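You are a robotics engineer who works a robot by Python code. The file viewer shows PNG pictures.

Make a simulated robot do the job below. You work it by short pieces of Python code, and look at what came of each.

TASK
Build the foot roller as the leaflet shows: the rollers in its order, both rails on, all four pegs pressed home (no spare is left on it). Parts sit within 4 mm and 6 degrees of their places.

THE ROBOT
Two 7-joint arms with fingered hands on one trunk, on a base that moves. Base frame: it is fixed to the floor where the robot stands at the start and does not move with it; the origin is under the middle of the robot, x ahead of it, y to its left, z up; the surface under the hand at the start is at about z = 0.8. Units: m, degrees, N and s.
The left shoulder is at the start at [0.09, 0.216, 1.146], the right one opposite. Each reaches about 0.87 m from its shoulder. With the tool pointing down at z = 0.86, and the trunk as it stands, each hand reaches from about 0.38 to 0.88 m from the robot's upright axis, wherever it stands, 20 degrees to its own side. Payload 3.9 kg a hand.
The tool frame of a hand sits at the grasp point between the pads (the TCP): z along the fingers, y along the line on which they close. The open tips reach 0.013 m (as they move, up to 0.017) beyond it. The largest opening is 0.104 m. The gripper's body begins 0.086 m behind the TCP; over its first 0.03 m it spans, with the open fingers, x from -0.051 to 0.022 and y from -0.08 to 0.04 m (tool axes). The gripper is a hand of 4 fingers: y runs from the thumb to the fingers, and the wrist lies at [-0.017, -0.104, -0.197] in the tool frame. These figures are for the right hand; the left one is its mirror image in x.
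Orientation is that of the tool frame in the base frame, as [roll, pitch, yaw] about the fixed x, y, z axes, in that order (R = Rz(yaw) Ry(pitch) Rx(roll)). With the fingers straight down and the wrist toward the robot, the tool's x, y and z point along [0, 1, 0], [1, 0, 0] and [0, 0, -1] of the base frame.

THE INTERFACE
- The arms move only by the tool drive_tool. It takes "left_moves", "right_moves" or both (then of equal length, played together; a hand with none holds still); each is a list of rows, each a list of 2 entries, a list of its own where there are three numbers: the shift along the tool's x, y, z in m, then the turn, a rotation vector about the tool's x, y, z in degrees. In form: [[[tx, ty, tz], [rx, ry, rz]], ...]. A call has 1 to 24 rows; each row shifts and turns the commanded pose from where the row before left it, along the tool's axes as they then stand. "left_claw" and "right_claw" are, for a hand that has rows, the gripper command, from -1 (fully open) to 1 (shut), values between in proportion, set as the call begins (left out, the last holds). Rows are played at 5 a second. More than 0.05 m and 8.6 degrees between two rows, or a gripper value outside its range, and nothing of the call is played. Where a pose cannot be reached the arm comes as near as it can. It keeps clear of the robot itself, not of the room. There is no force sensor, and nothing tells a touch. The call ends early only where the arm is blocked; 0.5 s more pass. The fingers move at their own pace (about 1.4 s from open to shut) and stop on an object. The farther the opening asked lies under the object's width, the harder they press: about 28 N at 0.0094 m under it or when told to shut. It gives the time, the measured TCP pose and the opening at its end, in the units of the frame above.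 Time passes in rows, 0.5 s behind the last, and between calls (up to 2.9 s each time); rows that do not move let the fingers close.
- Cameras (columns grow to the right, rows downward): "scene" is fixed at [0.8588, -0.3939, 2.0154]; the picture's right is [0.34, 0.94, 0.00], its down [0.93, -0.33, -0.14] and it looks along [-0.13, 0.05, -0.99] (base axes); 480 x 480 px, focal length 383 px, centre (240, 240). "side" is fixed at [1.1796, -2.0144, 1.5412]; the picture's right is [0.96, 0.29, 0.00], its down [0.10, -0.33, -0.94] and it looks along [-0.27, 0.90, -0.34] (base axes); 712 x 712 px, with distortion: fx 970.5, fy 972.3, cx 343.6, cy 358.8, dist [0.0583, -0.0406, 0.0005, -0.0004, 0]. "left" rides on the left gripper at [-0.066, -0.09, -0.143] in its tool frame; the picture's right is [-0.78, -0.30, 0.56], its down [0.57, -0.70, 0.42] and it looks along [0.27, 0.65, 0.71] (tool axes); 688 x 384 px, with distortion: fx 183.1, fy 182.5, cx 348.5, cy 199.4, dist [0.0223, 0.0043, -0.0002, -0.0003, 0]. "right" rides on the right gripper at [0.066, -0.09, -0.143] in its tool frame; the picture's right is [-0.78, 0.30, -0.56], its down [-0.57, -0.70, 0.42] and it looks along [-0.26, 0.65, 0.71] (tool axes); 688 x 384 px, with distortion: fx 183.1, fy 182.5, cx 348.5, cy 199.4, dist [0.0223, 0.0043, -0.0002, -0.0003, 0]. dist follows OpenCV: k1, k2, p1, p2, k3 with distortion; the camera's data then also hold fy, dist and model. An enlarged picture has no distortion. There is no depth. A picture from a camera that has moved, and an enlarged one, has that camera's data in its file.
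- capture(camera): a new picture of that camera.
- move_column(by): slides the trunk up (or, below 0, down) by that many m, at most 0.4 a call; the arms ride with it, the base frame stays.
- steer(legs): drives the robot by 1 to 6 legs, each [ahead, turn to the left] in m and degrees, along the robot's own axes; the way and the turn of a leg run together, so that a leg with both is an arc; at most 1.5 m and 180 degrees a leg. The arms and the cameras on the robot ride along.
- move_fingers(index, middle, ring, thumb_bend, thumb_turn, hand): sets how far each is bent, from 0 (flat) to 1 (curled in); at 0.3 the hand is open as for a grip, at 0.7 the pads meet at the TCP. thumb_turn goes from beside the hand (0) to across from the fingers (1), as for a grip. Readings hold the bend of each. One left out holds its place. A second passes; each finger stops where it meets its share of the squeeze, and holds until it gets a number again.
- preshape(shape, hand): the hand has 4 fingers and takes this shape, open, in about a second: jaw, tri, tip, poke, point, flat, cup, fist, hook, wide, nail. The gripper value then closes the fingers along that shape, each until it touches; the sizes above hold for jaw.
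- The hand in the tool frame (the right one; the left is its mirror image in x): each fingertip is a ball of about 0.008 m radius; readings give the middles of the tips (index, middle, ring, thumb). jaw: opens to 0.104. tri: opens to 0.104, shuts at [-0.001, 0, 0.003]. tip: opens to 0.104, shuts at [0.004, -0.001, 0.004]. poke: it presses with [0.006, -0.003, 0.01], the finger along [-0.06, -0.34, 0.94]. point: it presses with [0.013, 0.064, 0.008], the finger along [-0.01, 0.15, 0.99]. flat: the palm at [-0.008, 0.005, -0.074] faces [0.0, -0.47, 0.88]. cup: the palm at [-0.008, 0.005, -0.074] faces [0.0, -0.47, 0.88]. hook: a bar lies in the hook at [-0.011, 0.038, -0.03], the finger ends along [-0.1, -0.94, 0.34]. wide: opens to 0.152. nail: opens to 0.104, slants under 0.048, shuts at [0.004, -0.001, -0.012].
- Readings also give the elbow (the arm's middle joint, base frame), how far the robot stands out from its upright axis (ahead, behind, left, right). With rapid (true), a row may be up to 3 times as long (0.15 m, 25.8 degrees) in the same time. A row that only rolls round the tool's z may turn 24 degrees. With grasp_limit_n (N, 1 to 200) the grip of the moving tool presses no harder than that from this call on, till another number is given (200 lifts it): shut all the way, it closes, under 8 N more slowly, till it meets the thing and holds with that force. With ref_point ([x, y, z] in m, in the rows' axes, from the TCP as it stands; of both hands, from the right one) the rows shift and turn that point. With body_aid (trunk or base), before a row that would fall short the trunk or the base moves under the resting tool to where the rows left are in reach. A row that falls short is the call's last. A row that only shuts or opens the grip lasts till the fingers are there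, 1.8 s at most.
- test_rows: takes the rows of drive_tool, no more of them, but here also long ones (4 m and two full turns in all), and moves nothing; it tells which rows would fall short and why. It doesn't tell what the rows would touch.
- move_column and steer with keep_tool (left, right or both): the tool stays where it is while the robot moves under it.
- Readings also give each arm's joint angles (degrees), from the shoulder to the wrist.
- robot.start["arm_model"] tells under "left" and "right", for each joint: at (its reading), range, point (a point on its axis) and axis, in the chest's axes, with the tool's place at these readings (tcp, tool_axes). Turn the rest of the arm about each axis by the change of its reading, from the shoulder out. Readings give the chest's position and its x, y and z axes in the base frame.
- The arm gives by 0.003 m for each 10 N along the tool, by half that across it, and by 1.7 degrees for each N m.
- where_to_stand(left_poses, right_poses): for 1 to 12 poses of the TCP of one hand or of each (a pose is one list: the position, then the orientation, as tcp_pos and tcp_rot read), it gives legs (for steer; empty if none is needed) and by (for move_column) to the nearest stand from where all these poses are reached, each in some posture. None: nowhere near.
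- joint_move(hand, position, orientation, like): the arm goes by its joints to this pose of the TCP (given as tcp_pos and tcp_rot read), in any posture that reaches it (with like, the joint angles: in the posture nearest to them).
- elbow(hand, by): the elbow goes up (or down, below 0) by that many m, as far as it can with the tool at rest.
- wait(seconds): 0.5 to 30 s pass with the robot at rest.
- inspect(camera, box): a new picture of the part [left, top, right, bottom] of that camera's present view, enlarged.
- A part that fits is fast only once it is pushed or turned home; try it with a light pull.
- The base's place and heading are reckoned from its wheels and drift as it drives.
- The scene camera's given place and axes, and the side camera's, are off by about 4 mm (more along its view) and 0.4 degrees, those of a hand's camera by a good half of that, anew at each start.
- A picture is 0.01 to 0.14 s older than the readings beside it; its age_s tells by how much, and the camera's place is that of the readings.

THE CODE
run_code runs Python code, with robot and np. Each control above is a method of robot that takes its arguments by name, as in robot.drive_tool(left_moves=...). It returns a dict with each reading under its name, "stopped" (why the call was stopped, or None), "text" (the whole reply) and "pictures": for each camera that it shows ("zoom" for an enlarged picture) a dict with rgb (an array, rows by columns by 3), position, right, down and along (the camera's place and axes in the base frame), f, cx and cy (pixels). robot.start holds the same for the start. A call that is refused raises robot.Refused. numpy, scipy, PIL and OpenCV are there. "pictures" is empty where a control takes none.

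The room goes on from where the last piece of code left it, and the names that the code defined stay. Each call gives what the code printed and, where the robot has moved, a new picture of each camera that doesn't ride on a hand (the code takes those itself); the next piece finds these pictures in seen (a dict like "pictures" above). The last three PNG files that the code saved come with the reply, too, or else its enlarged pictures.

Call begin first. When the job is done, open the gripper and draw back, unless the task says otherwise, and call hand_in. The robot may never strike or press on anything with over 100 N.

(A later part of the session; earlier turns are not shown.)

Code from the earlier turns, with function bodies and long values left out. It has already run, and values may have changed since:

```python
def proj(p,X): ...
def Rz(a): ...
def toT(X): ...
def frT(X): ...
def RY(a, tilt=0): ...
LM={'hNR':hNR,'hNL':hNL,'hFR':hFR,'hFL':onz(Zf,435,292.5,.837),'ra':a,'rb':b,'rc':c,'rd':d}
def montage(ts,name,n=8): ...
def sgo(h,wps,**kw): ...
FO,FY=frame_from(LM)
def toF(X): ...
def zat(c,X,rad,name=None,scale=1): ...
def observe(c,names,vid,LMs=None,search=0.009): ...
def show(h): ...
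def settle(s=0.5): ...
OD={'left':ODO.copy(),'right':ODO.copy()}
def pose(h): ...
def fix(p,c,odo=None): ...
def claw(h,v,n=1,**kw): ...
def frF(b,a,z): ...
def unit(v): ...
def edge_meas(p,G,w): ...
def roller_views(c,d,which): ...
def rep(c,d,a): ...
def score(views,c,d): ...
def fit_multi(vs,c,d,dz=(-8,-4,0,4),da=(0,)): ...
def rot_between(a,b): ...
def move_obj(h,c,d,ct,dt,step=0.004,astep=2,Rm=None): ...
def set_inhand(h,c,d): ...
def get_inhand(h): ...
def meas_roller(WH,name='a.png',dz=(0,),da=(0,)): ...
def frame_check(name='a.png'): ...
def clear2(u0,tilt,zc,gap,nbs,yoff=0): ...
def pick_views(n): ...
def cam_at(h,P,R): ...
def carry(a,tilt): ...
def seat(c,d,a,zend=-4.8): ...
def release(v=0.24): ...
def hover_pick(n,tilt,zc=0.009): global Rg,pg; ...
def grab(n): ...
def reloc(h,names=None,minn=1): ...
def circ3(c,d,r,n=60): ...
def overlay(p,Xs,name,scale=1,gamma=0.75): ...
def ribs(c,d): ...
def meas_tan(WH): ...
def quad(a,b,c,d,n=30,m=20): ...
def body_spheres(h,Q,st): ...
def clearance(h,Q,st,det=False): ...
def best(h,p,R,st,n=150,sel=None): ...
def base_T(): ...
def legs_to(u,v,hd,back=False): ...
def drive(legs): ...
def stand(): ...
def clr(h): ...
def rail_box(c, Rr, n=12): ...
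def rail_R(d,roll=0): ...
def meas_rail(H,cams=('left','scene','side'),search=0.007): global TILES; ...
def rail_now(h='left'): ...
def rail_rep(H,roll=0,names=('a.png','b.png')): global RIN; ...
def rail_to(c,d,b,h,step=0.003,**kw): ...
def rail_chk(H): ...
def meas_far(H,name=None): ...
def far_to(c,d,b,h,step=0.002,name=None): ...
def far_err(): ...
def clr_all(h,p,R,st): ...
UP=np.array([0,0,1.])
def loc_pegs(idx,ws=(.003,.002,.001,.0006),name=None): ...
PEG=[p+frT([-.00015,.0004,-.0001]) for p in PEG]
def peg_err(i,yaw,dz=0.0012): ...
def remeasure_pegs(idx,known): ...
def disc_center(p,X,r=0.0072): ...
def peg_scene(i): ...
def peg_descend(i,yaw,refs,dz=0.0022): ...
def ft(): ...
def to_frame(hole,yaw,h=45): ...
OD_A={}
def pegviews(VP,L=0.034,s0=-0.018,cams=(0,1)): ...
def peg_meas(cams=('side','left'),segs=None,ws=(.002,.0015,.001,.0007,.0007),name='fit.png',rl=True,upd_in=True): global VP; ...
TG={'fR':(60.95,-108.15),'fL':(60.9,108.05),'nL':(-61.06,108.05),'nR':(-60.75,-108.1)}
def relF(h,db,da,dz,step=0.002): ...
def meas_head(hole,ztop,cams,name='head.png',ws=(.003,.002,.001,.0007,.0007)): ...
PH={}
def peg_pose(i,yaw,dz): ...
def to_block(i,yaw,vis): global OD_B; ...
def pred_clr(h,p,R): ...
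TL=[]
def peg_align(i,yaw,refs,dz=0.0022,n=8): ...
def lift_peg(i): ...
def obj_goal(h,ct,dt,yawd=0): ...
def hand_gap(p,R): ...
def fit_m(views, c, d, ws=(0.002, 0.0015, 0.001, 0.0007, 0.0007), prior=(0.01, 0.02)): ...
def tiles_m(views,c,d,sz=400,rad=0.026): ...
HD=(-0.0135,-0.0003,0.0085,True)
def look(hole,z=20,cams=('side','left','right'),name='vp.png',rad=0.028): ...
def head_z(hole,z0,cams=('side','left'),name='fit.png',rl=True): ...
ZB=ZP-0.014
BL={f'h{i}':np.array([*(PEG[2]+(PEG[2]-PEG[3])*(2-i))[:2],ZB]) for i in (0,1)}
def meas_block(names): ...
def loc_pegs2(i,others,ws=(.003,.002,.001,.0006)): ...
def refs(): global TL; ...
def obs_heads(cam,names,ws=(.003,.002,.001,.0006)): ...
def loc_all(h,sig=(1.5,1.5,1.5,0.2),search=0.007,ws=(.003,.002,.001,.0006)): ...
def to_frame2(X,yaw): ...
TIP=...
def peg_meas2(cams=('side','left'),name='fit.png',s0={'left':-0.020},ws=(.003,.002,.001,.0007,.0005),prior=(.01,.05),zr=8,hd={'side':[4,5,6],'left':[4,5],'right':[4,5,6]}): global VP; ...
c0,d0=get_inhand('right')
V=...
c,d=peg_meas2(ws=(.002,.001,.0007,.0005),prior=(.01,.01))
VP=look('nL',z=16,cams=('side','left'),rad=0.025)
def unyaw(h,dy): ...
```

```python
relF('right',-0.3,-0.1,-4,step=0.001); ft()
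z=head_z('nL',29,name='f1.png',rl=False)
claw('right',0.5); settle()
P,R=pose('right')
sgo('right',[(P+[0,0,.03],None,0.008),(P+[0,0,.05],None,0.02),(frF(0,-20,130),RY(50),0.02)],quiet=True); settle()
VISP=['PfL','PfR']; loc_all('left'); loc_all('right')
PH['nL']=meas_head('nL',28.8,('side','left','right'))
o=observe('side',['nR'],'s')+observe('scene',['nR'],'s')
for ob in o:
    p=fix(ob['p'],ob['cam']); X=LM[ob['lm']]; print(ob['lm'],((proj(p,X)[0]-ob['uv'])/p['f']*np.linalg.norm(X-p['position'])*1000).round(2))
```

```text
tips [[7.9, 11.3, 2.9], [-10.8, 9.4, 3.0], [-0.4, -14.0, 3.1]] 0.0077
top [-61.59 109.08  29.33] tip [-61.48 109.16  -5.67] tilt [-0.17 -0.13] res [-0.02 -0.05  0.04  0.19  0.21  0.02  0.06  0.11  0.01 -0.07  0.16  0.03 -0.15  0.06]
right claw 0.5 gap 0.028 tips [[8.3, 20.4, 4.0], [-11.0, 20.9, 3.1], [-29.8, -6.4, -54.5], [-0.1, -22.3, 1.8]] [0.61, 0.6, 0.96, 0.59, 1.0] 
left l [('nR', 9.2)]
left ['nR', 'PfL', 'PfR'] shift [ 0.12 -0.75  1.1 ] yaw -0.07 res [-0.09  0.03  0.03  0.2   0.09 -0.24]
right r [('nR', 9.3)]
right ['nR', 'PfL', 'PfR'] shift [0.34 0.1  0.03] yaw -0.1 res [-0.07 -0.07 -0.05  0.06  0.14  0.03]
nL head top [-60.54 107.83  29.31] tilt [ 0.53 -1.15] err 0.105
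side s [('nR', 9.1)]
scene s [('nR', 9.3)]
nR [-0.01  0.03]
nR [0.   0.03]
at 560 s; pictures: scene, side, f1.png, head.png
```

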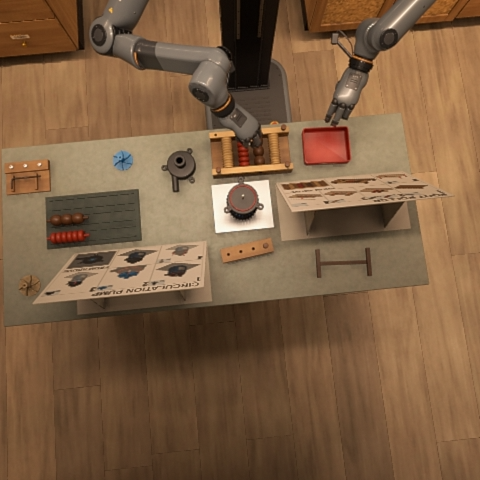

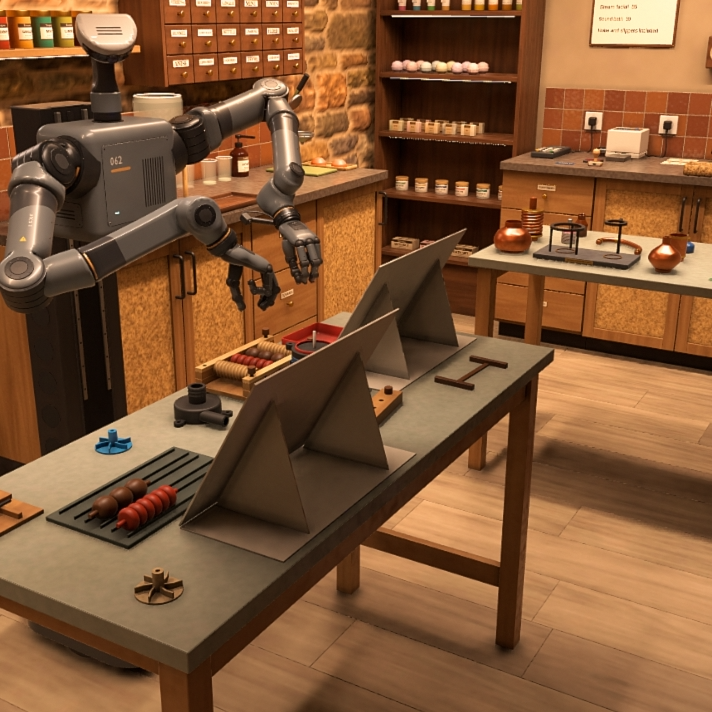

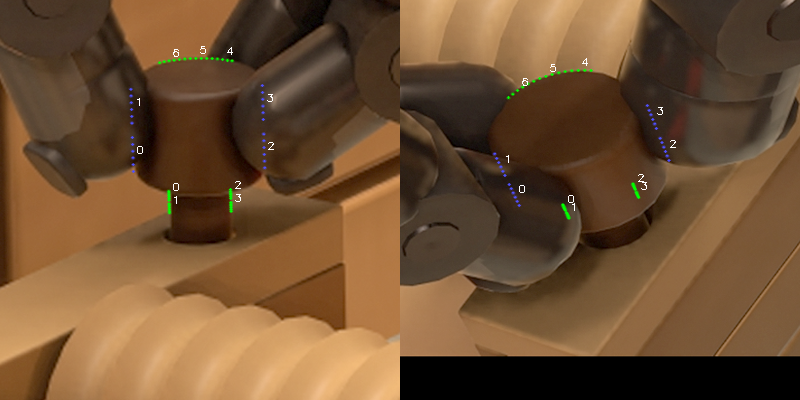

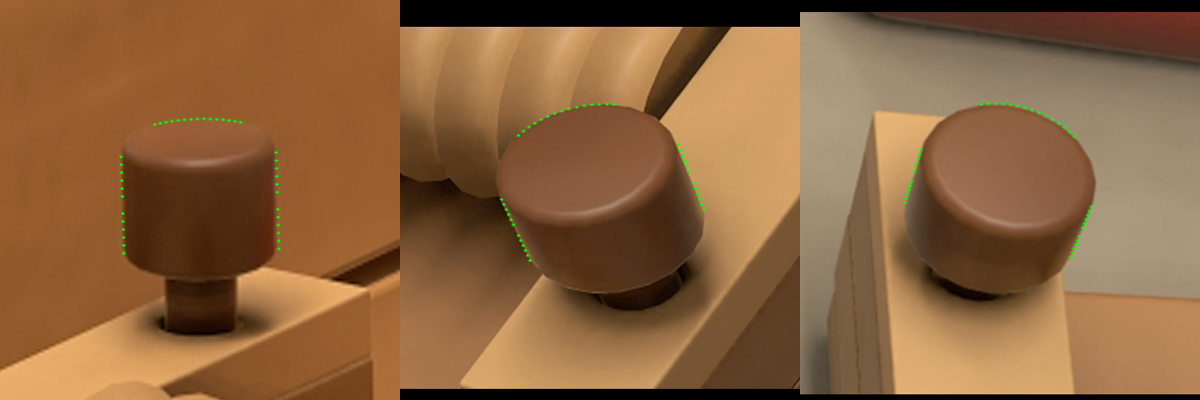

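```python
LM['PnL']=PH['nL'][0].copy()
remeasure_pegs([3],None)
BL['h2']=np.array([*PEG[2][:2],ZB]); meas_block(['h0','h1','h2'])
print([toT(x).round(4) for x in list(BL.values())+PEG[3:]])
P,R=pose('right'); sgo('right',[(np.array([*P[:2],1.03]),None,0.02),(frT([.56,-.20,1.03]),RY(30),0.02)],quiet=True); clr('right')
OD_B={h:OD[h].copy() for h in OD}
claw('right',0.53)
drive([[0.14,0]]); OD['right']=OD_A['right'].copy(); print(base_T())
for yaw in (30,35,40,45,50,55): print(yaw,pred_clr('right',*peg_pose(3,yaw,.002)),'\n    ',pred_clr('right',*peg_pose(3,yaw,.07))[1],'\n    ',pred_clr('right',*peg_pose(3,yaw,.17))[1])
```

```text
[array([0.05, 0.01, 0.  ])] []
scene sc [('h0', 10.3), ('h1', 10.2), ('h2', 10.3)]
h0 [ 0.   -0.01  0.  ]
h1 [0.01 0.   0.  ]
h2 [0.23 0.29 0.  ]
[array([ 0.8051, -0.1806,  0.8206]), array([ 0.7997, -0.1409,  0.8206]), array([ 0.7944, -0.1013,  0.8206]), array([ 0.789 , -0.0621,  0.8345])]
  clearance {'upper': 465, 'fore': 314, 'wrist': 244, 'palm': 184, 'cam': 280, 'thumb': 198, 'fing': 136}
right claw 0.53 gap 0.0262 tips [[9.6, 19.3, 4.2], [-11.1, 19.2, 2.3], [-29.9, -6.4, -54.2], [0.5, -20.5, 1.5]] [0.61, 0.61, 0.95, 0.6, 1.0] 
[0.14, 0] [ 0.139 -0.029 -0.006] None
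(np.float64(0.1394357105934343), np.float64(-0.02882564062672787), np.float64(-0.005675035213045021))
30 (array([ 35.,  18., -39.,  80.,  27., -59.,  15.]), {'upper': 212, 'fore': 41, 'wrist': 37, 'palm': 39, 'cam': 16, 'thumb': 47, 'fing': 112}) 
     {'upper': 226, 'fore': 78, 'wrist': 58, 'palm': 56, 'cam': 34, 'thumb': 66, 'fing': 105} 
     {'upper': 229, 'fore': 134, 'wrist': 80, 'palm': 56, 'cam': 85, 'thumb': 58, 'fing': 68}
35 (array([ 40.,  25., -48.,  81.,  37., -54.,  15.]), {'upper': 230, 'fore': 49, 'wrist': 39, 'palm': 41, 'cam': 26, 'thumb': 48, 'fing': 111}) 
     {'upper': 251, 'fore': 83, 'wrist': 62, 'palm': 59, 'cam': 41, 'thumb': 67, 'fing': 103} 
     {'upper': 240, 'fore': 138, 'wrist': 84, 'palm': 56, 'cam': 89, 'thumb': 62, 'fing': 65}
40 (array([ 41.,  26., -47.,  80.,  42., -54.,   8.]), {'upper': 230, 'fore': 54, 'wrist': 42, 'palm': 43, 'cam': 36, 'thumb': 49, 'fing': 109}) 
     {'upper': 243, 'fore': 89, 'wrist': 66, 'palm': 61, 'cam': 49, 'thumb': 67, 'fing': 101} 
     {'upper': 262, 'fore': 141, 'wrist': 87, 'palm': 56, 'cam': 93, 'thumb': 65, 'fing': 62}
45 (array([ 41.,  25., -46.,  79.,  47., -54.,  -0.]), {'upper': 229, 'fore': 58, 'wrist': 45, 'palm': 45, 'cam': 35, 'thumb': 51, 'fing': 107}) 
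     {'upper': 242, 'fore': 93, 'wrist': 70, 'palm': 64, 'cam': 56, 'thumb': 69, 'fing': 99} 
     {'upper': 243, 'fore': 145, 'wrist': 90, 'palm': 56, 'cam': 98, 'thumb': 68, 'fing': 60}
50 (array([ 42.,  24., -44.,  77.,  51., -55.,  -8.]), {'upper': 225, 'fore': 63, 'wrist': 48, 'palm': 48, 'cam': 30, 'thumb': 53, 'fing': 105}) 
     {'upper': 230, 'fore': 98, 'wrist': 73, 'palm': 67, 'cam': 64, 'thumb': 70, 'fing': 96} 
     {'upper': 222, 'fore': 148, 'wrist': 92, 'palm': 56, 'cam': 103, 'thumb': 71, 'fing': 57}
55 (array([ 39.,  16., -32.,  74.,  47., -63., -22.]), {'upper': 201, 'fore': 61, 'wrist': 52, 'palm': 51, 'cam': 27, 'thumb': 55, 'fing': 103}) 
     {'upper': 207, 'fore': 103, 'wrist': 76, 'palm': 68, 'cam': 71, 'thumb': 72, 'fing': 94} 
     {'upper': 227, 'fore': 152, 'wrist': 95, 'palm': 56, 'cam': 108, 'thumb': 74, 'fing': 54}
at 565 s; pictures: scene, side, 2194_zoom.png, 2195_zoom.png, 2196_zoom.png
```

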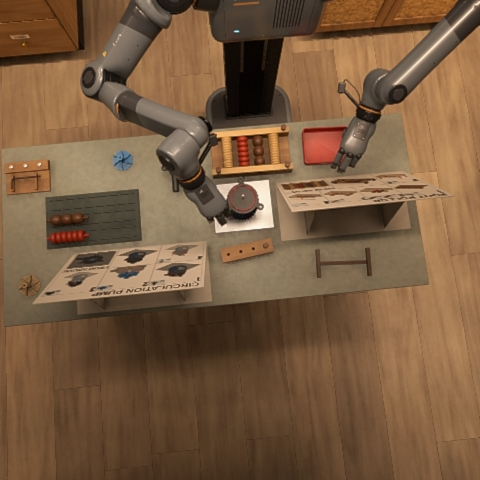

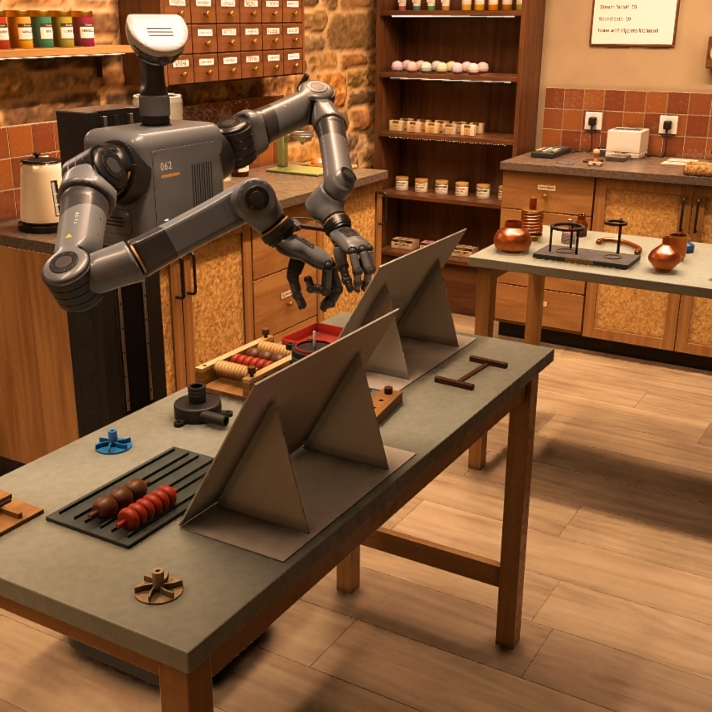

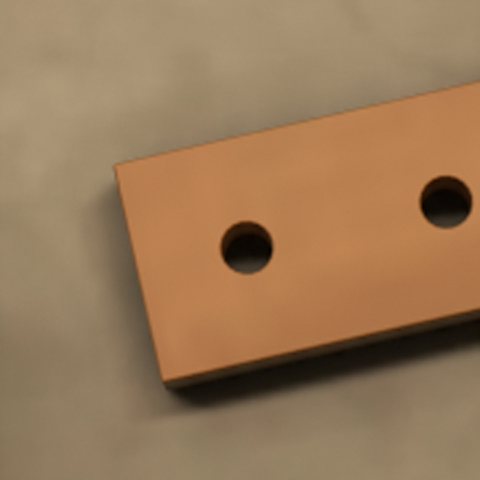

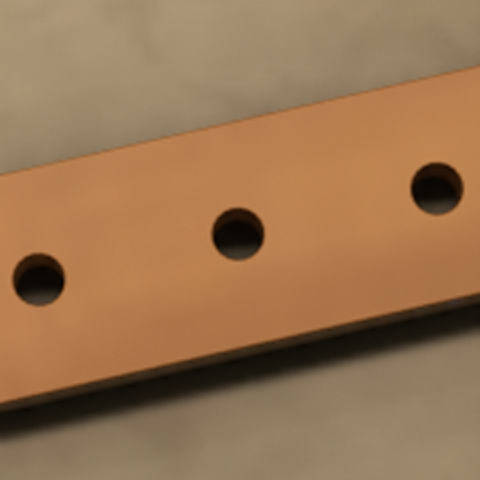

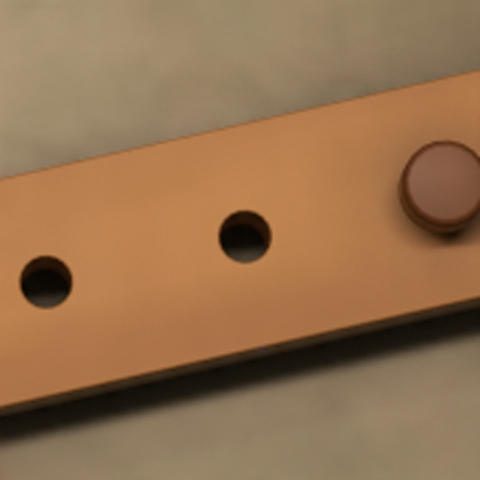

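```python
LM.update({k:v for k,v in BL.items()}); LM['P3']=PEG[3].copy()
VISH_F,VISP_F=['nR'],['PfL','PfR','PnL']
VISH,VISP=['h0','h1','h2'],['P3']
p3,R3=peg_pose(3,43,.07)
sgo('right',[(p3+frT([0,-.04,.10]),R3,0.02),(p3+frT([0,-.04,0.0]),R3,0.02)],quiet=True); settle(); clr('right')
loc_all('right',sig=(5,5,2,.3),search=0.009,ws=(.005,.003,.002,.001,.0006))
sgo('right',[(*peg_pose(3,43,.06),0.01)],quiet=True); settle(); clr('right'); loc_all('right')
sgo('right',[(*peg_pose(3,43,.03),0.01)],quiet=True); settle(); clr('right'); loc_all('right')
p=zat('right',PEG[3]-[0,0,.005],0.06,'grip.png')
```

```text
clearance {'upper': 262, 'fore': 128, 'wrist': 102, 'palm': 89, 'cam': 81, 'thumb': 67, 'fing': 112}
right r [('h0', 10.2), ('h1', 10.3), ('h2', 10.3)]
right ['h0', 'h1', 'h2', 'P3'] shift [ 0.37  1.34 -0.47] yaw 0.12 res [ 0.    0.04  0.02 -0.08  0.02 -0.02 -0.05  0.06]
  clearance {'upper': 240, 'fore': 91, 'wrist': 71, 'palm': 67, 'cam': 52, 'thumb': 63, 'fing': 104}
right r [('h0', 10.1), ('h1', 10.2), ('h2', 10.2)]
right ['h0', 'h1', 'h2', 'P3'] shift [-0.39  0.24  1.16] yaw -0.05 res [ 0.01  0.07 -0.02 -0.04  0.05 -0.06 -0.03  0.01]
  clearance {'upper': 236, 'fore': 80, 'wrist': 65, 'palm': 60, 'cam': 48, 'thumb': 51, 'fing': 109}
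right r [('h0', 10.2), ('h1', 10.2), ('h2', 10.3)]
right ['h0', 'h1', 'h2'] shift [-0.03 -0.35 -0.99] yaw -0.12 res [-0.09  0.02  0.01 -0.01  0.1   0.  ]
at 572 s; pictures: scene, side, grip.png
```

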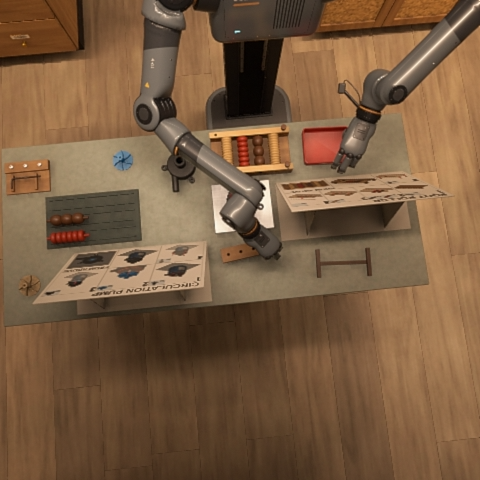

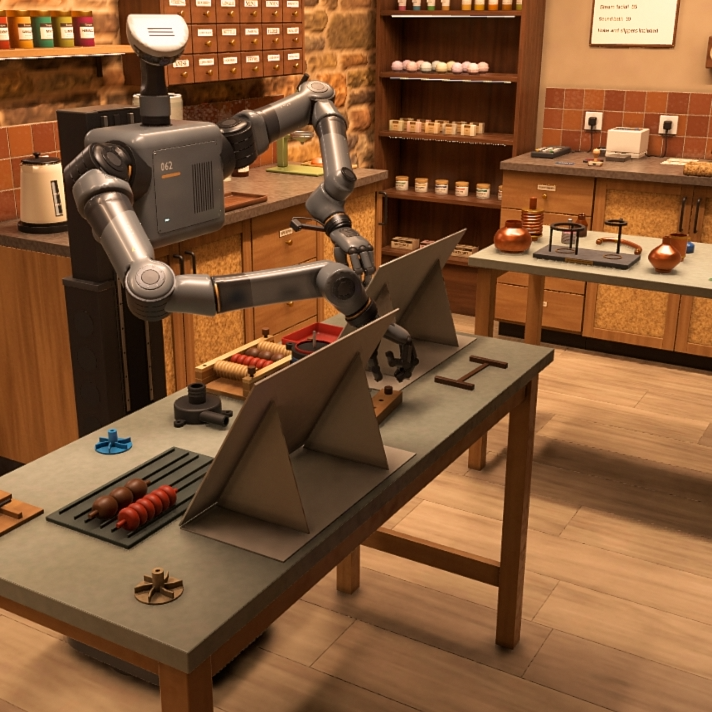

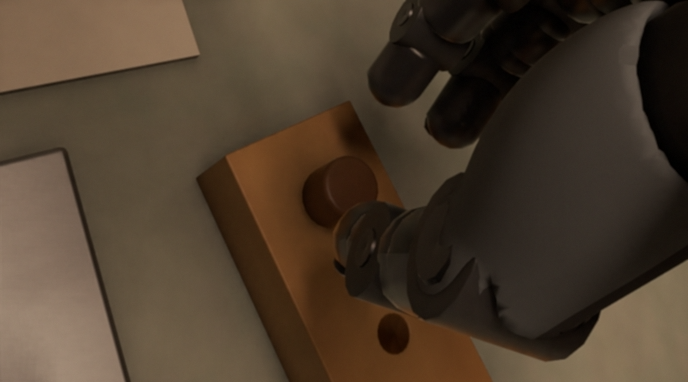

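```python
VISP=[]
def refs():
    global TL
    loc_all('right',sig=(1.5,1.5,1.5,.1)); z0=OD['right'][2]
    TL=loc_pegs2(3,[],ws=(.0015,.001,.0006))
sgo('right',[peg_pose(3,43,.012)],step=0.005,quiet=True); settle(); refs(); tl=TL
sgo('right',[peg_pose(3,43,.003)],step=0.0025,quiet=True); settle(); refs()
ok=peg_align(3,43,refs); print(ok); clr('right')
montage(tl+TL,'pegs.png',2)
p=zat('right',PEG[3]-[0,0,.005],0.04,'grip.png'); p=zat('side',PEG[3]-[0,0,.005],0.04,'grip2.png'); ft()
```

```text
right r [('h0', 10.2), ('h1', 10.2)]
right ['h0', 'h1'] shift [ 0.57 -0.04 -0.04] yaw -0.0 res [-0.03 -0.01  0.04  0.01]
peg loc shift [ 0.19  0.05 -0.13] med 0.03
right r [('h0', 10.0), ('h1', 10.1)]
right ['h0', 'h1'] shift [-1.55  0.53 -0.03] yaw -0.0 res [ 0.04  0.04 -0.07 -0.05]
peg loc shift [-0.54  0.35  0.44] med 0.03
peg err (T, mm) [-1.62  1.88  1.31]
right r [('h0', 10.2), ('h1', 10.2)]
right ['h0', 'h1'] shift [ 0.37 -0.57  0.49] yaw -0.0 res [-0.01  0.    0.03 -0.  ]
peg loc shift [-0.05  0.07  0.09] med 0.04
peg err (T, mm) [ 0.48 -0.74  1.09]
right r [('h0', 10.3), ('h1', 10.3)]
right ['h0', 'h1'] shift [ 0.28 -0.5  -1.93] yaw 0.01 res [-0.04 -0.08  0.03  0.11]
peg loc shift [ 0.28 -0.29 -0.55] med 0.04
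peg err (T, mm) [ 0.8  -0.66 -2.69]
right r [('h0', 10.1), ('h1', 10.2)]
right ['h0', 'h1'] shift [ 0.65 -0.41  1.92] yaw -0.01 res [ 0.02  0.03  0.   -0.04]
peg loc shift [ 0.09  0.2  -0.11] med 0.05
peg err (T, mm) [ 0.53 -0.09  1.02]
right r [('h0', 10.1), ('h1', 10.2)]
right ['h0', 'h1'] shift [-0.18 -0.17  0.11] yaw -0.0 res [ 0.    0.01 -0.   -0.01]
peg loc shift [ 0.07  0.16 -0.12] med 0.07
peg err (T, mm) [ 0.43 -0.1   1.01]
right r [('h0', 10.2), ('h1', 10.3)]
right ['h0', 'h1'] shift [ 1.17  0.81 -0.04] yaw 0.0 res [-0.   -0.02  0.01  0.01]
peg loc shift [ 0.1  -0.04 -0.15] med 0.05
peg err (T, mm) [2.3  0.72 0.52]
right r [('h0', 10.1), ('h1', 10.1)]
right ['h0', 'h1'] shift [-1.58 -0.8  -1.07] yaw 0.01 res [ 0.01 -0.02 -0.03  0.04]
peg loc shift [-0.19  0.04  0.14] med 0.06
peg err (T, mm) [-2.22 -0.21 -1.21]
right r [('h0', 10.1), ('h1', 10.2)]
right ['h0', 'h1'] shift [0.36 0.2  1.17] yaw -0.01 res [ 0.02  0.03 -0.01 -0.05]
peg loc shift [ 0.16  0.19 -0.25] med 0.02
peg err (T, mm) [1.37 0.74 0.51]
right r [('h0', 10.1), ('h1', 10.1)]
right ['h0', 'h1'] shift [-0.5   0.02  0.56] yaw 0.01 res [ 0.07  0.01 -0.08 -0.02]
peg loc shift [-0.29  0.18 -0.06] med 0.03
peg err (T, mm) [-0.64 -1.63  0.6 ]
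False
  clearance {'upper': 232, 'fore': 59, 'wrist': 44, 'palm': 43, 'cam': 36, 'thumb': 48, 'fing': 106}
tips [[9.1, 20.0, 4.0], [-10.8, 20.3, 3.9], [0.6, -21.0, 2.0]] 0.0264
at 584 s; pictures: scene, side, pegs.png, grip.png, grip2.png
```

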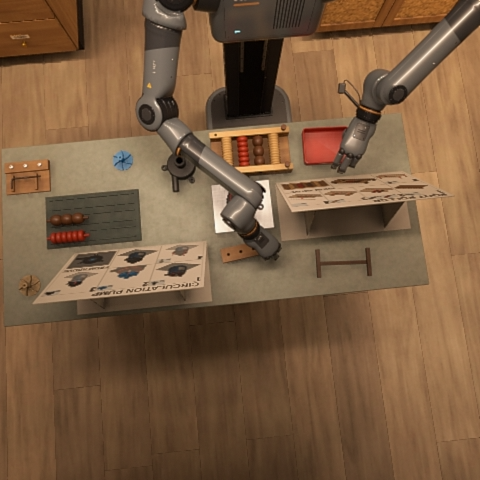

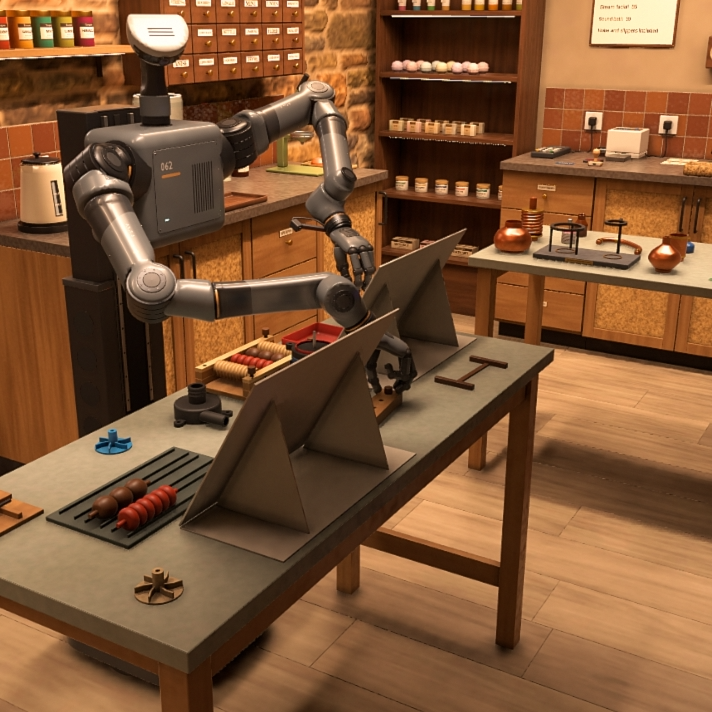

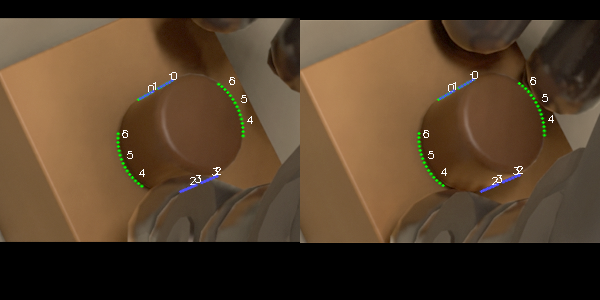

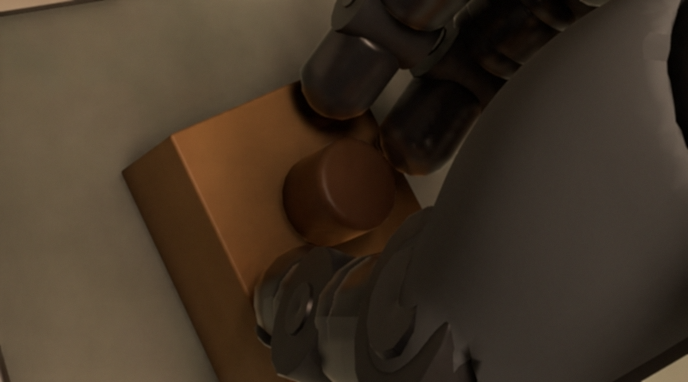

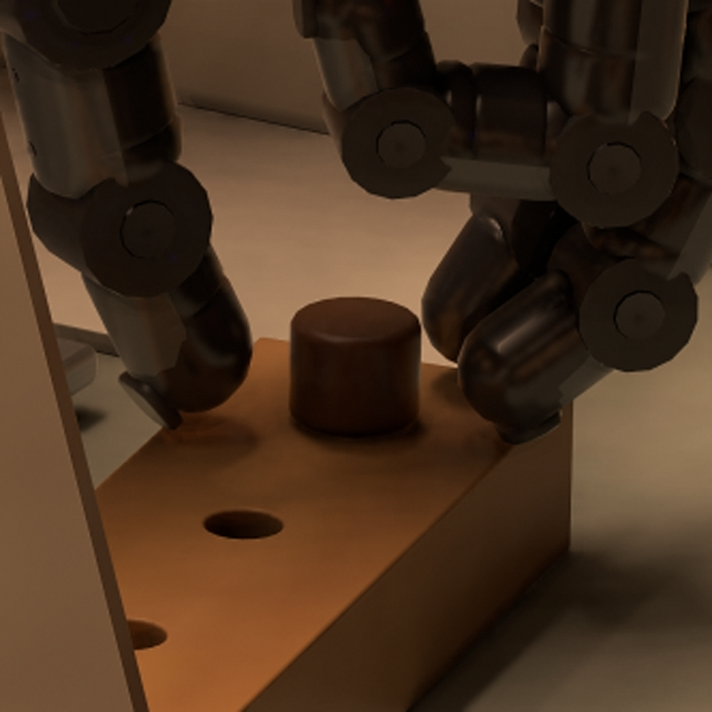

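```python
import io, contextlib
with contextlib.redirect_stdout(io.StringIO()):
    ok=peg_align(3,43,refs,n=12)
e=peg_err(3,43,.0022); print(ok)
if ok:
    claw('right',1,grasp_limit_n=8); settle(); ft()
    p=zat('side',PEG[3]-[0,0,.005],0.04,'grip2.png')
    lift_peg(3); clr('right')
```

```text
peg err (T, mm) [-0.12  0.95  0.54]
True
right claw 1 gap 0.011 tips [[8.2, 12.3, 4.4], [-11.2, 10.4, 4.1], [-29.4, -7.4, -54.9], [0.8, -15.0, 1.9]] [0.68, 0.68, 0.96, 0.64, 1.0] 
tips [[7.2, 12.0, 1.7], [-11.2, 10.4, 4.1], [0.8, -15.0, 1.9]] 0.0119
tips [[7.2, 12.0, 1.7], [-11.2, 10.4, 4.1], [0.1, -14.7, 3.1]] 0.0106
tips [[7.2, 12.0, 1.7], [-11.2, 10.4, 4.1], [0.1, -14.7, 3.1]] 0.0106
tips [[7.2, 12.0, 1.7], [-11.2, 10.4, 4.1], [0.1, -14.7, 3.1]] 0.0106
  clearance {'upper': 240, 'fore': 92, 'wrist': 71, 'palm': 67, 'cam': 53, 'thumb': 63, 'fing': 103}
at 592 s; pictures: scene, side, grip2.png, lift.png
```

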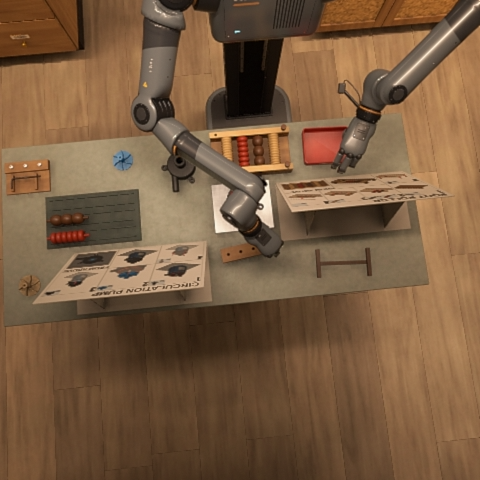

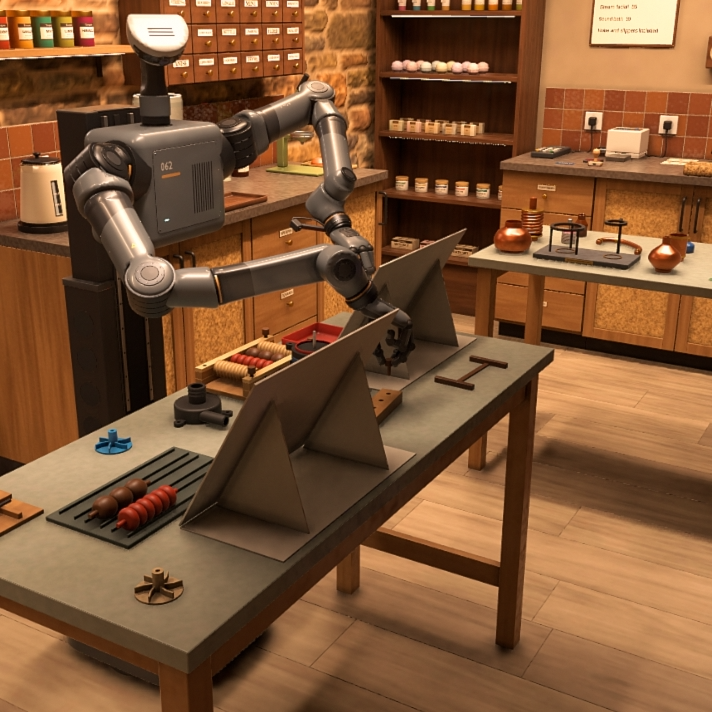

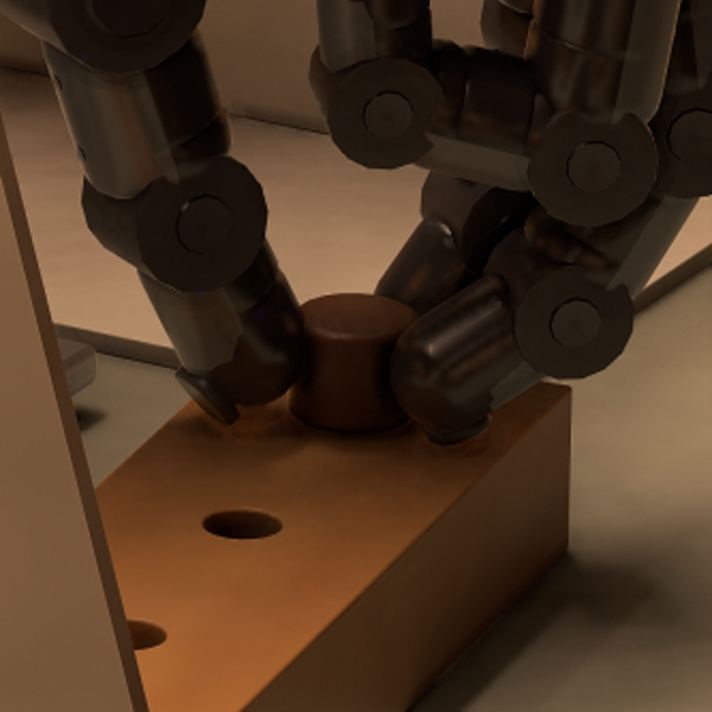

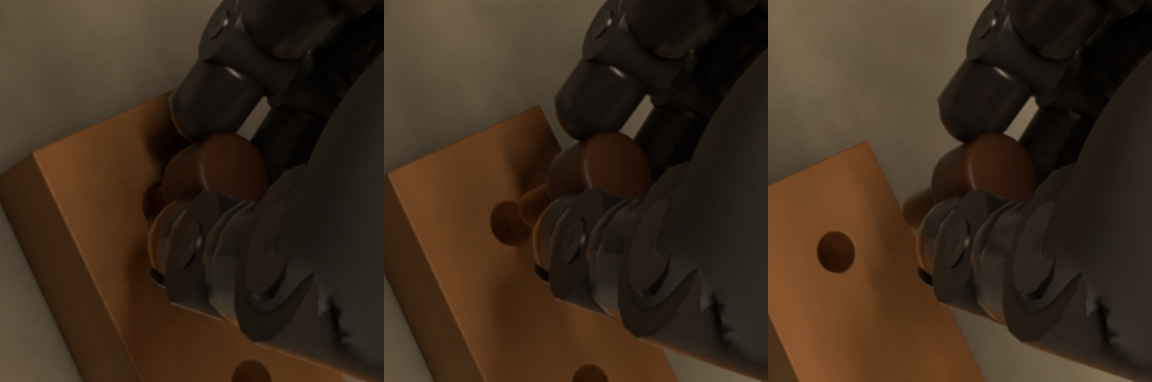

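```python
P,R=pose('right'); sgo('right',[(P+frT([0,-.05,.03]),None,0.015)],quiet=True); clr('right')
VISH,VISP=['nR'],['PfL','PnL']
to_frame2(frF(0,-60,85),60)
P,R=pose('right'); set_inhand('right',P+R@np.array([.0004,.0008,.001]),UP)
c,d=peg_meas2(ws=(.005,.003,.002,.001,.0007,.0005)); set_inhand('right',c,d)
for y in (-15,0,15,30):
    g=obj_goal('right',frF(*TG['nR'],29),UP,y); pc=pred_clr('right',*g); print(y,pc)
```

```text
clearance {'upper': 275, 'fore': 145, 'wrist': 110, 'palm': 97, 'cam': 103, 'thumb': 81, 'fing': 111}
  clearance {'upper': 378, 'fore': 271, 'wrist': 212, 'palm': 169, 'cam': 222, 'thumb': 162, 'fing': 141}
[-0.14, 0] [-0.001 -0.028 -0.006] None
(np.float64(-0.0007997663324684462), np.float64(-0.027536838328232865), np.float64(-0.005675035213045021))
tips [[8.3, 12.3, 4.0], [-11.2, 10.4, 4.1], [0.1, -14.5, 3.1]] 0.0091
right r [('nR', 9.3)]
right ['nR', 'PfL', 'PnL'] shift [ 0.72  0.16 -0.63] yaw -0.16 res [ 0.02  0.01 -0.06  0.08  0.03 -0.08]
left l [('nR', 9.4)]
left ['nR', 'PfL', 'PnL'] shift [ 3.04  1.01 -0.97] yaw 0.08 res [ 0.05  0.08 -0.08  0.19  0.   -0.38]
right t 600.5 T [ 0.4812 -0.1389  0.9262] rpy [180.    0.2 149.9] gap 0.0091 q [18.4, 51.3, -30.7, 127.4, 59.4, -68.0, -5.7] elT [ 0.18 -0.46  1.06] 
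  clearance {'upper': 483, 'fore': 230, 'wrist': 163, 'palm': 109, 'cam': 241, 'thumb': 137, 'fing': 76}
top [ -0.72 -58.42  84.39] tip [ -1.35 -59.94  49.43] tilt [1.03 2.49] res [0.07 0.14 0.11 0.09 0.12 0.11 0.16 0.11 0.09 0.13 0.03 0.03 0.07 0.07 0.09 0.08 0.02 0.03 0.01]
-15 (array([ -8.,  52., -25., 136.,  40., -58.,   2.]), {'upper': 550, 'fore': 267, 'wrist': 206, 'palm': 146, 'cam': 282, 'thumb': 199, 'fing': 126})
0 (array([ -3.,  58., -24., 134.,  59., -56., -15.]), {'upper': 547, 'fore': 256, 'wrist': 196, 'palm': 143, 'cam': 283, 'thumb': 194, 'fing': 129})
15 (array([ -0.,  50., -19., 129.,  70., -69., -36.]), {'upper': 533, 'fore': 241, 'wrist': 185, 'palm': 139, 'cam': 279, 'thumb': 187, 'fing': 135})
30 (array([  9.,  56., -25., 124.,  84., -70., -49.]), {'upper': 523, 'fore': 223, 'wrist': 171, 'palm': 136, 'cam': 270, 'thumb': 178, 'fing': 142})
at 600 s; pictures: scene, side, fit.png
```

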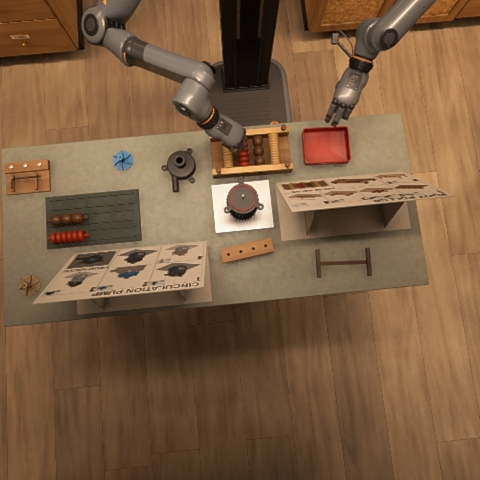

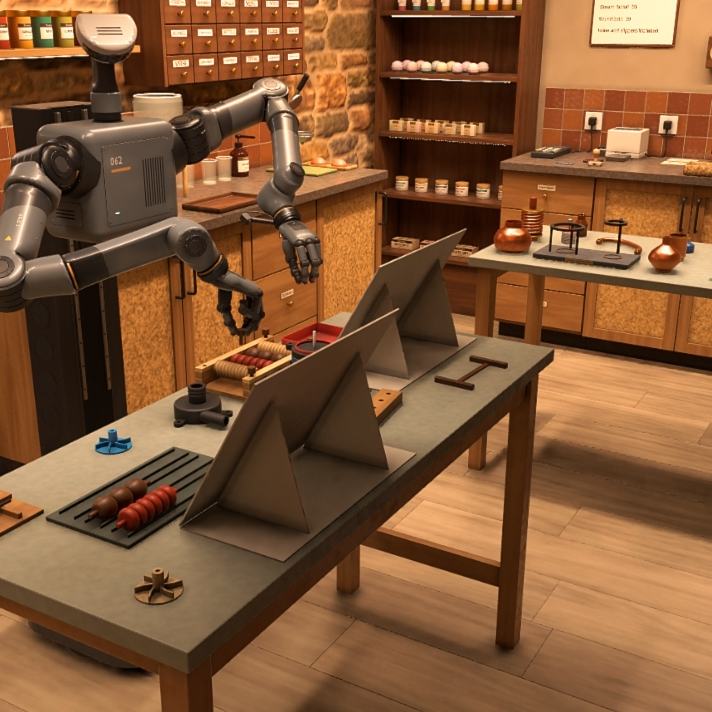

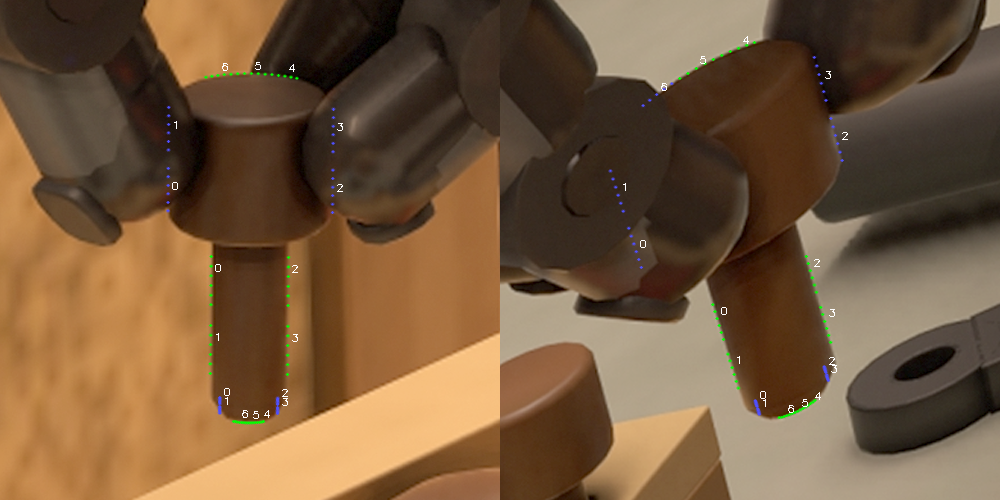

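```python
TG['nR']=(-60.75,-108.15)
sgo('right',[(*obj_goal('right',frF(*TG['nR'],85),UP,0),0.015)],quiet=True)
sgo('right',[(*obj_goal('right',frF(*TG['nR'],55),UP),0.008)],quiet=True); settle(); show('right')
VISP=['PfL','PnL','PfR']
loc_all('left'); loc_all('right'); ft()
c,d=peg_meas2(cams=('side','left','right'),ws=(.002,.001,.0007,.0005))
```

```text
right t 604.0 T [ 0.4217 -0.187   0.8977] rpy [177.3   0.2 149.8] gap 0.0093 q [-1.9, 59.7, -21.4, 136.3, 61.3, -58.4, -13.1] elT [ 0.1  -0.5   1.07] 
left l [('nR', 9.2)]
left ['nR', 'PfL', 'PnL', 'PfR'] shift [ 0.02 -0.09 -0.13] yaw -0.02 res [ 0.03 -0.   -0.18  0.17  0.01 -0.42  0.08  0.11]
right r [('nR', 9.2)]
right ['nR', 'PfL', 'PnL'] shift [ 0.81 -0.31  1.13] yaw 0.13 res [ 0.12  0.02 -0.13  0.24  0.03 -0.26]
tips [[8.3, 12.3, 4.0], [-11.2, 10.4, 4.1], [0.6, -13.9, 1.4]] 0.0093
top [ -61.67 -106.39   54.62] tip [ -58.91 -108.41   19.78] tilt [-4.53  3.31] res [ 0.11  0.02  0.1   0.17  0.06  0.09  0.15  0.09  0.05  0.15 -0.08  0.01 -0.23  0.08  0.16 -0.16 -0.06 -0.02  0.02 -0.16  0.34  0.04]
at 604 s; pictures: scene, side, fit.png
```

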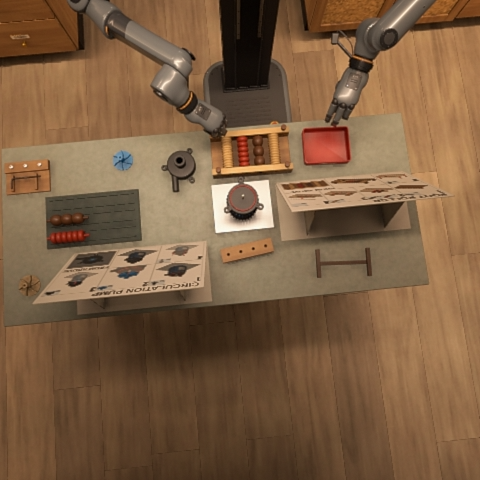

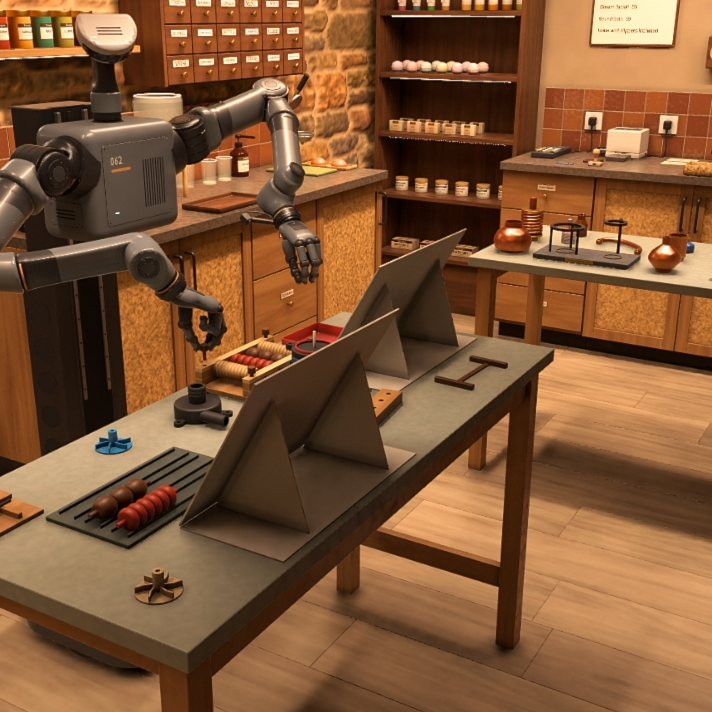

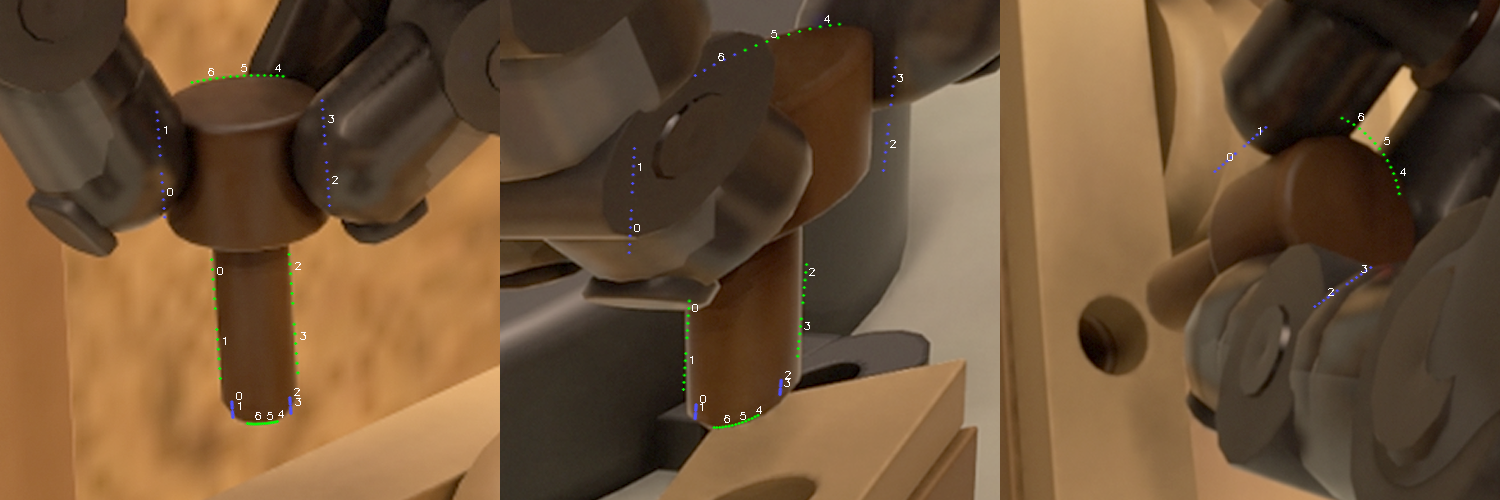

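```python
c0,d0=get_inhand('right'); print((toF(c0)*1000).round(2))
def Vnr(VP,tipl=True):
    return [(VP[0],[(HD,[4,5,6]),((-0.017,-.031,.004,False),[0,1,2,3]),(TIP,[4,5,6])]),
   (VP[1],[((-0.018,-.031,.004,False),[1,2,3]),((-0.013,-0.008,.0085,False),[2,3])]+([(TIP,[4,5,6])] if tipl else [])),
   (VP[2],[(HD,[4,5,6]),((-0.027,-0.032,0.004,False),[0,1]),((-0.013,-0.009,0.0085,False),[0,1])])]
V=Vnr(VP)
c,d=fit_m(V,frF(-60.5,-108.8,55.3),unit(frF(-60.5,-108.8,55.3)-frF(-59.3,-108.4,20.2)),ws=(.0015,.001,.0007,.0005),prior=(.01,.05)); montage(tiles_m(V,c,d,500),'fit.png',3)
```

```text
[ -58.7  -107.36   57.12]
top [ -59.19 -109.23   54.76] tip [ -59.77 -107.53   19.8 ] tilt [ 0.95 -2.78] res [ 0.01  0.08  0.12  0.19  0.14  0.06  0.1   0.01  0.02  0.04 -0.08  0.01  0.01  0.09  0.08  0.11  0.1   0.16  0.14  0.27  0.01 -0.09 -0.05  0.
 -0.03]
at 604 s; pictures: fit.png
```

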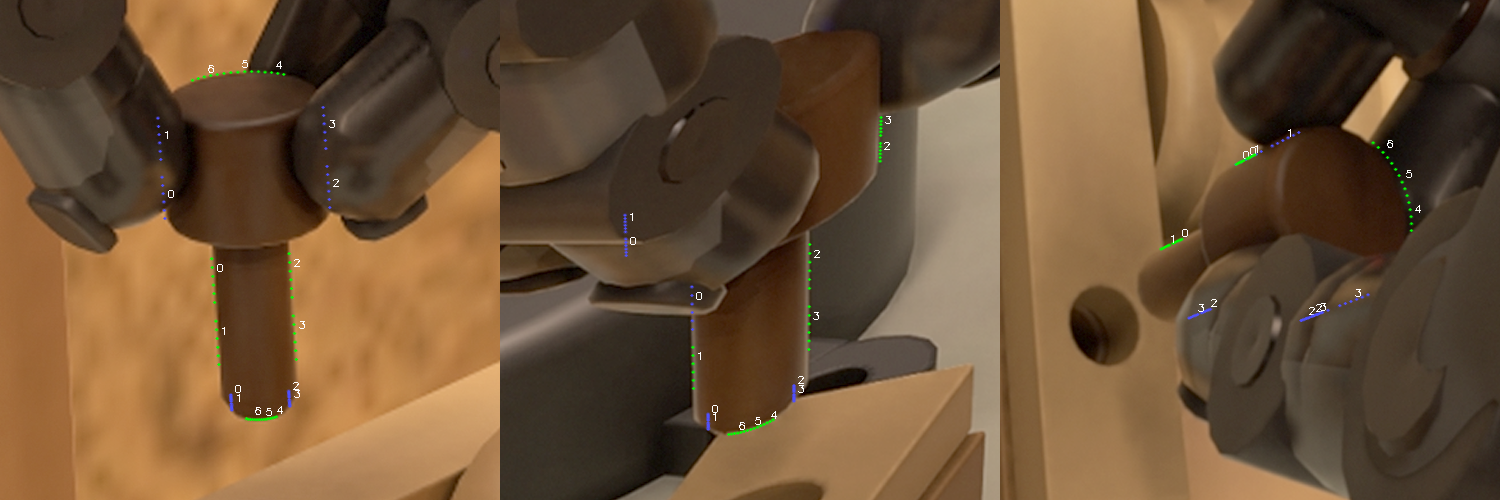

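```python
set_inhand('right',c,d)
move_obj('right',c,d,frF(*TG['nR'],11.5+35),UP,step=0.002,astep=1)
VISH=[]; loc_all('left'); loc_all('right')
c0,d0=get_inhand('right'); print((toF(c0)*1000).round(2))
VP=[zat(k,c0-d0*.018,0.032) for k in ('side','left','right')]
V=Vnr(VP,False)[:2]
c,d=fit_m(V,c0,UP,ws=(.0025,.0015,.001,.0007,.0005),prior=(.01,.015)); montage(tiles_m(V+[Vnr(VP)[2]],c,d,500),'fit.png',3)
```

```text
left ['PfL', 'PnL', 'PfR'] shift [ 0.06 -0.09 -0.07] yaw 0.0 res [-0.21  0.21  0.03 -0.37  0.12  0.08]
right ['PfL', 'PnL'] shift [-0.2  -0.42 -0.52] yaw -0.2 res [-0.06  0.13  0.05 -0.11]
[ -60.86 -109.     45.66]
top [ -60.52 -107.61   46.76] tip [ -60.36 -107.5    11.76] tilt [-0.26 -0.18] res [ 0.05  0.09  0.08  0.13  0.11  0.08  0.21  0.08  0.07  0.07  0.01 -0.09  0.22 -0.03 -0.01]
at 606 s; pictures: scene, side, fit.png
```

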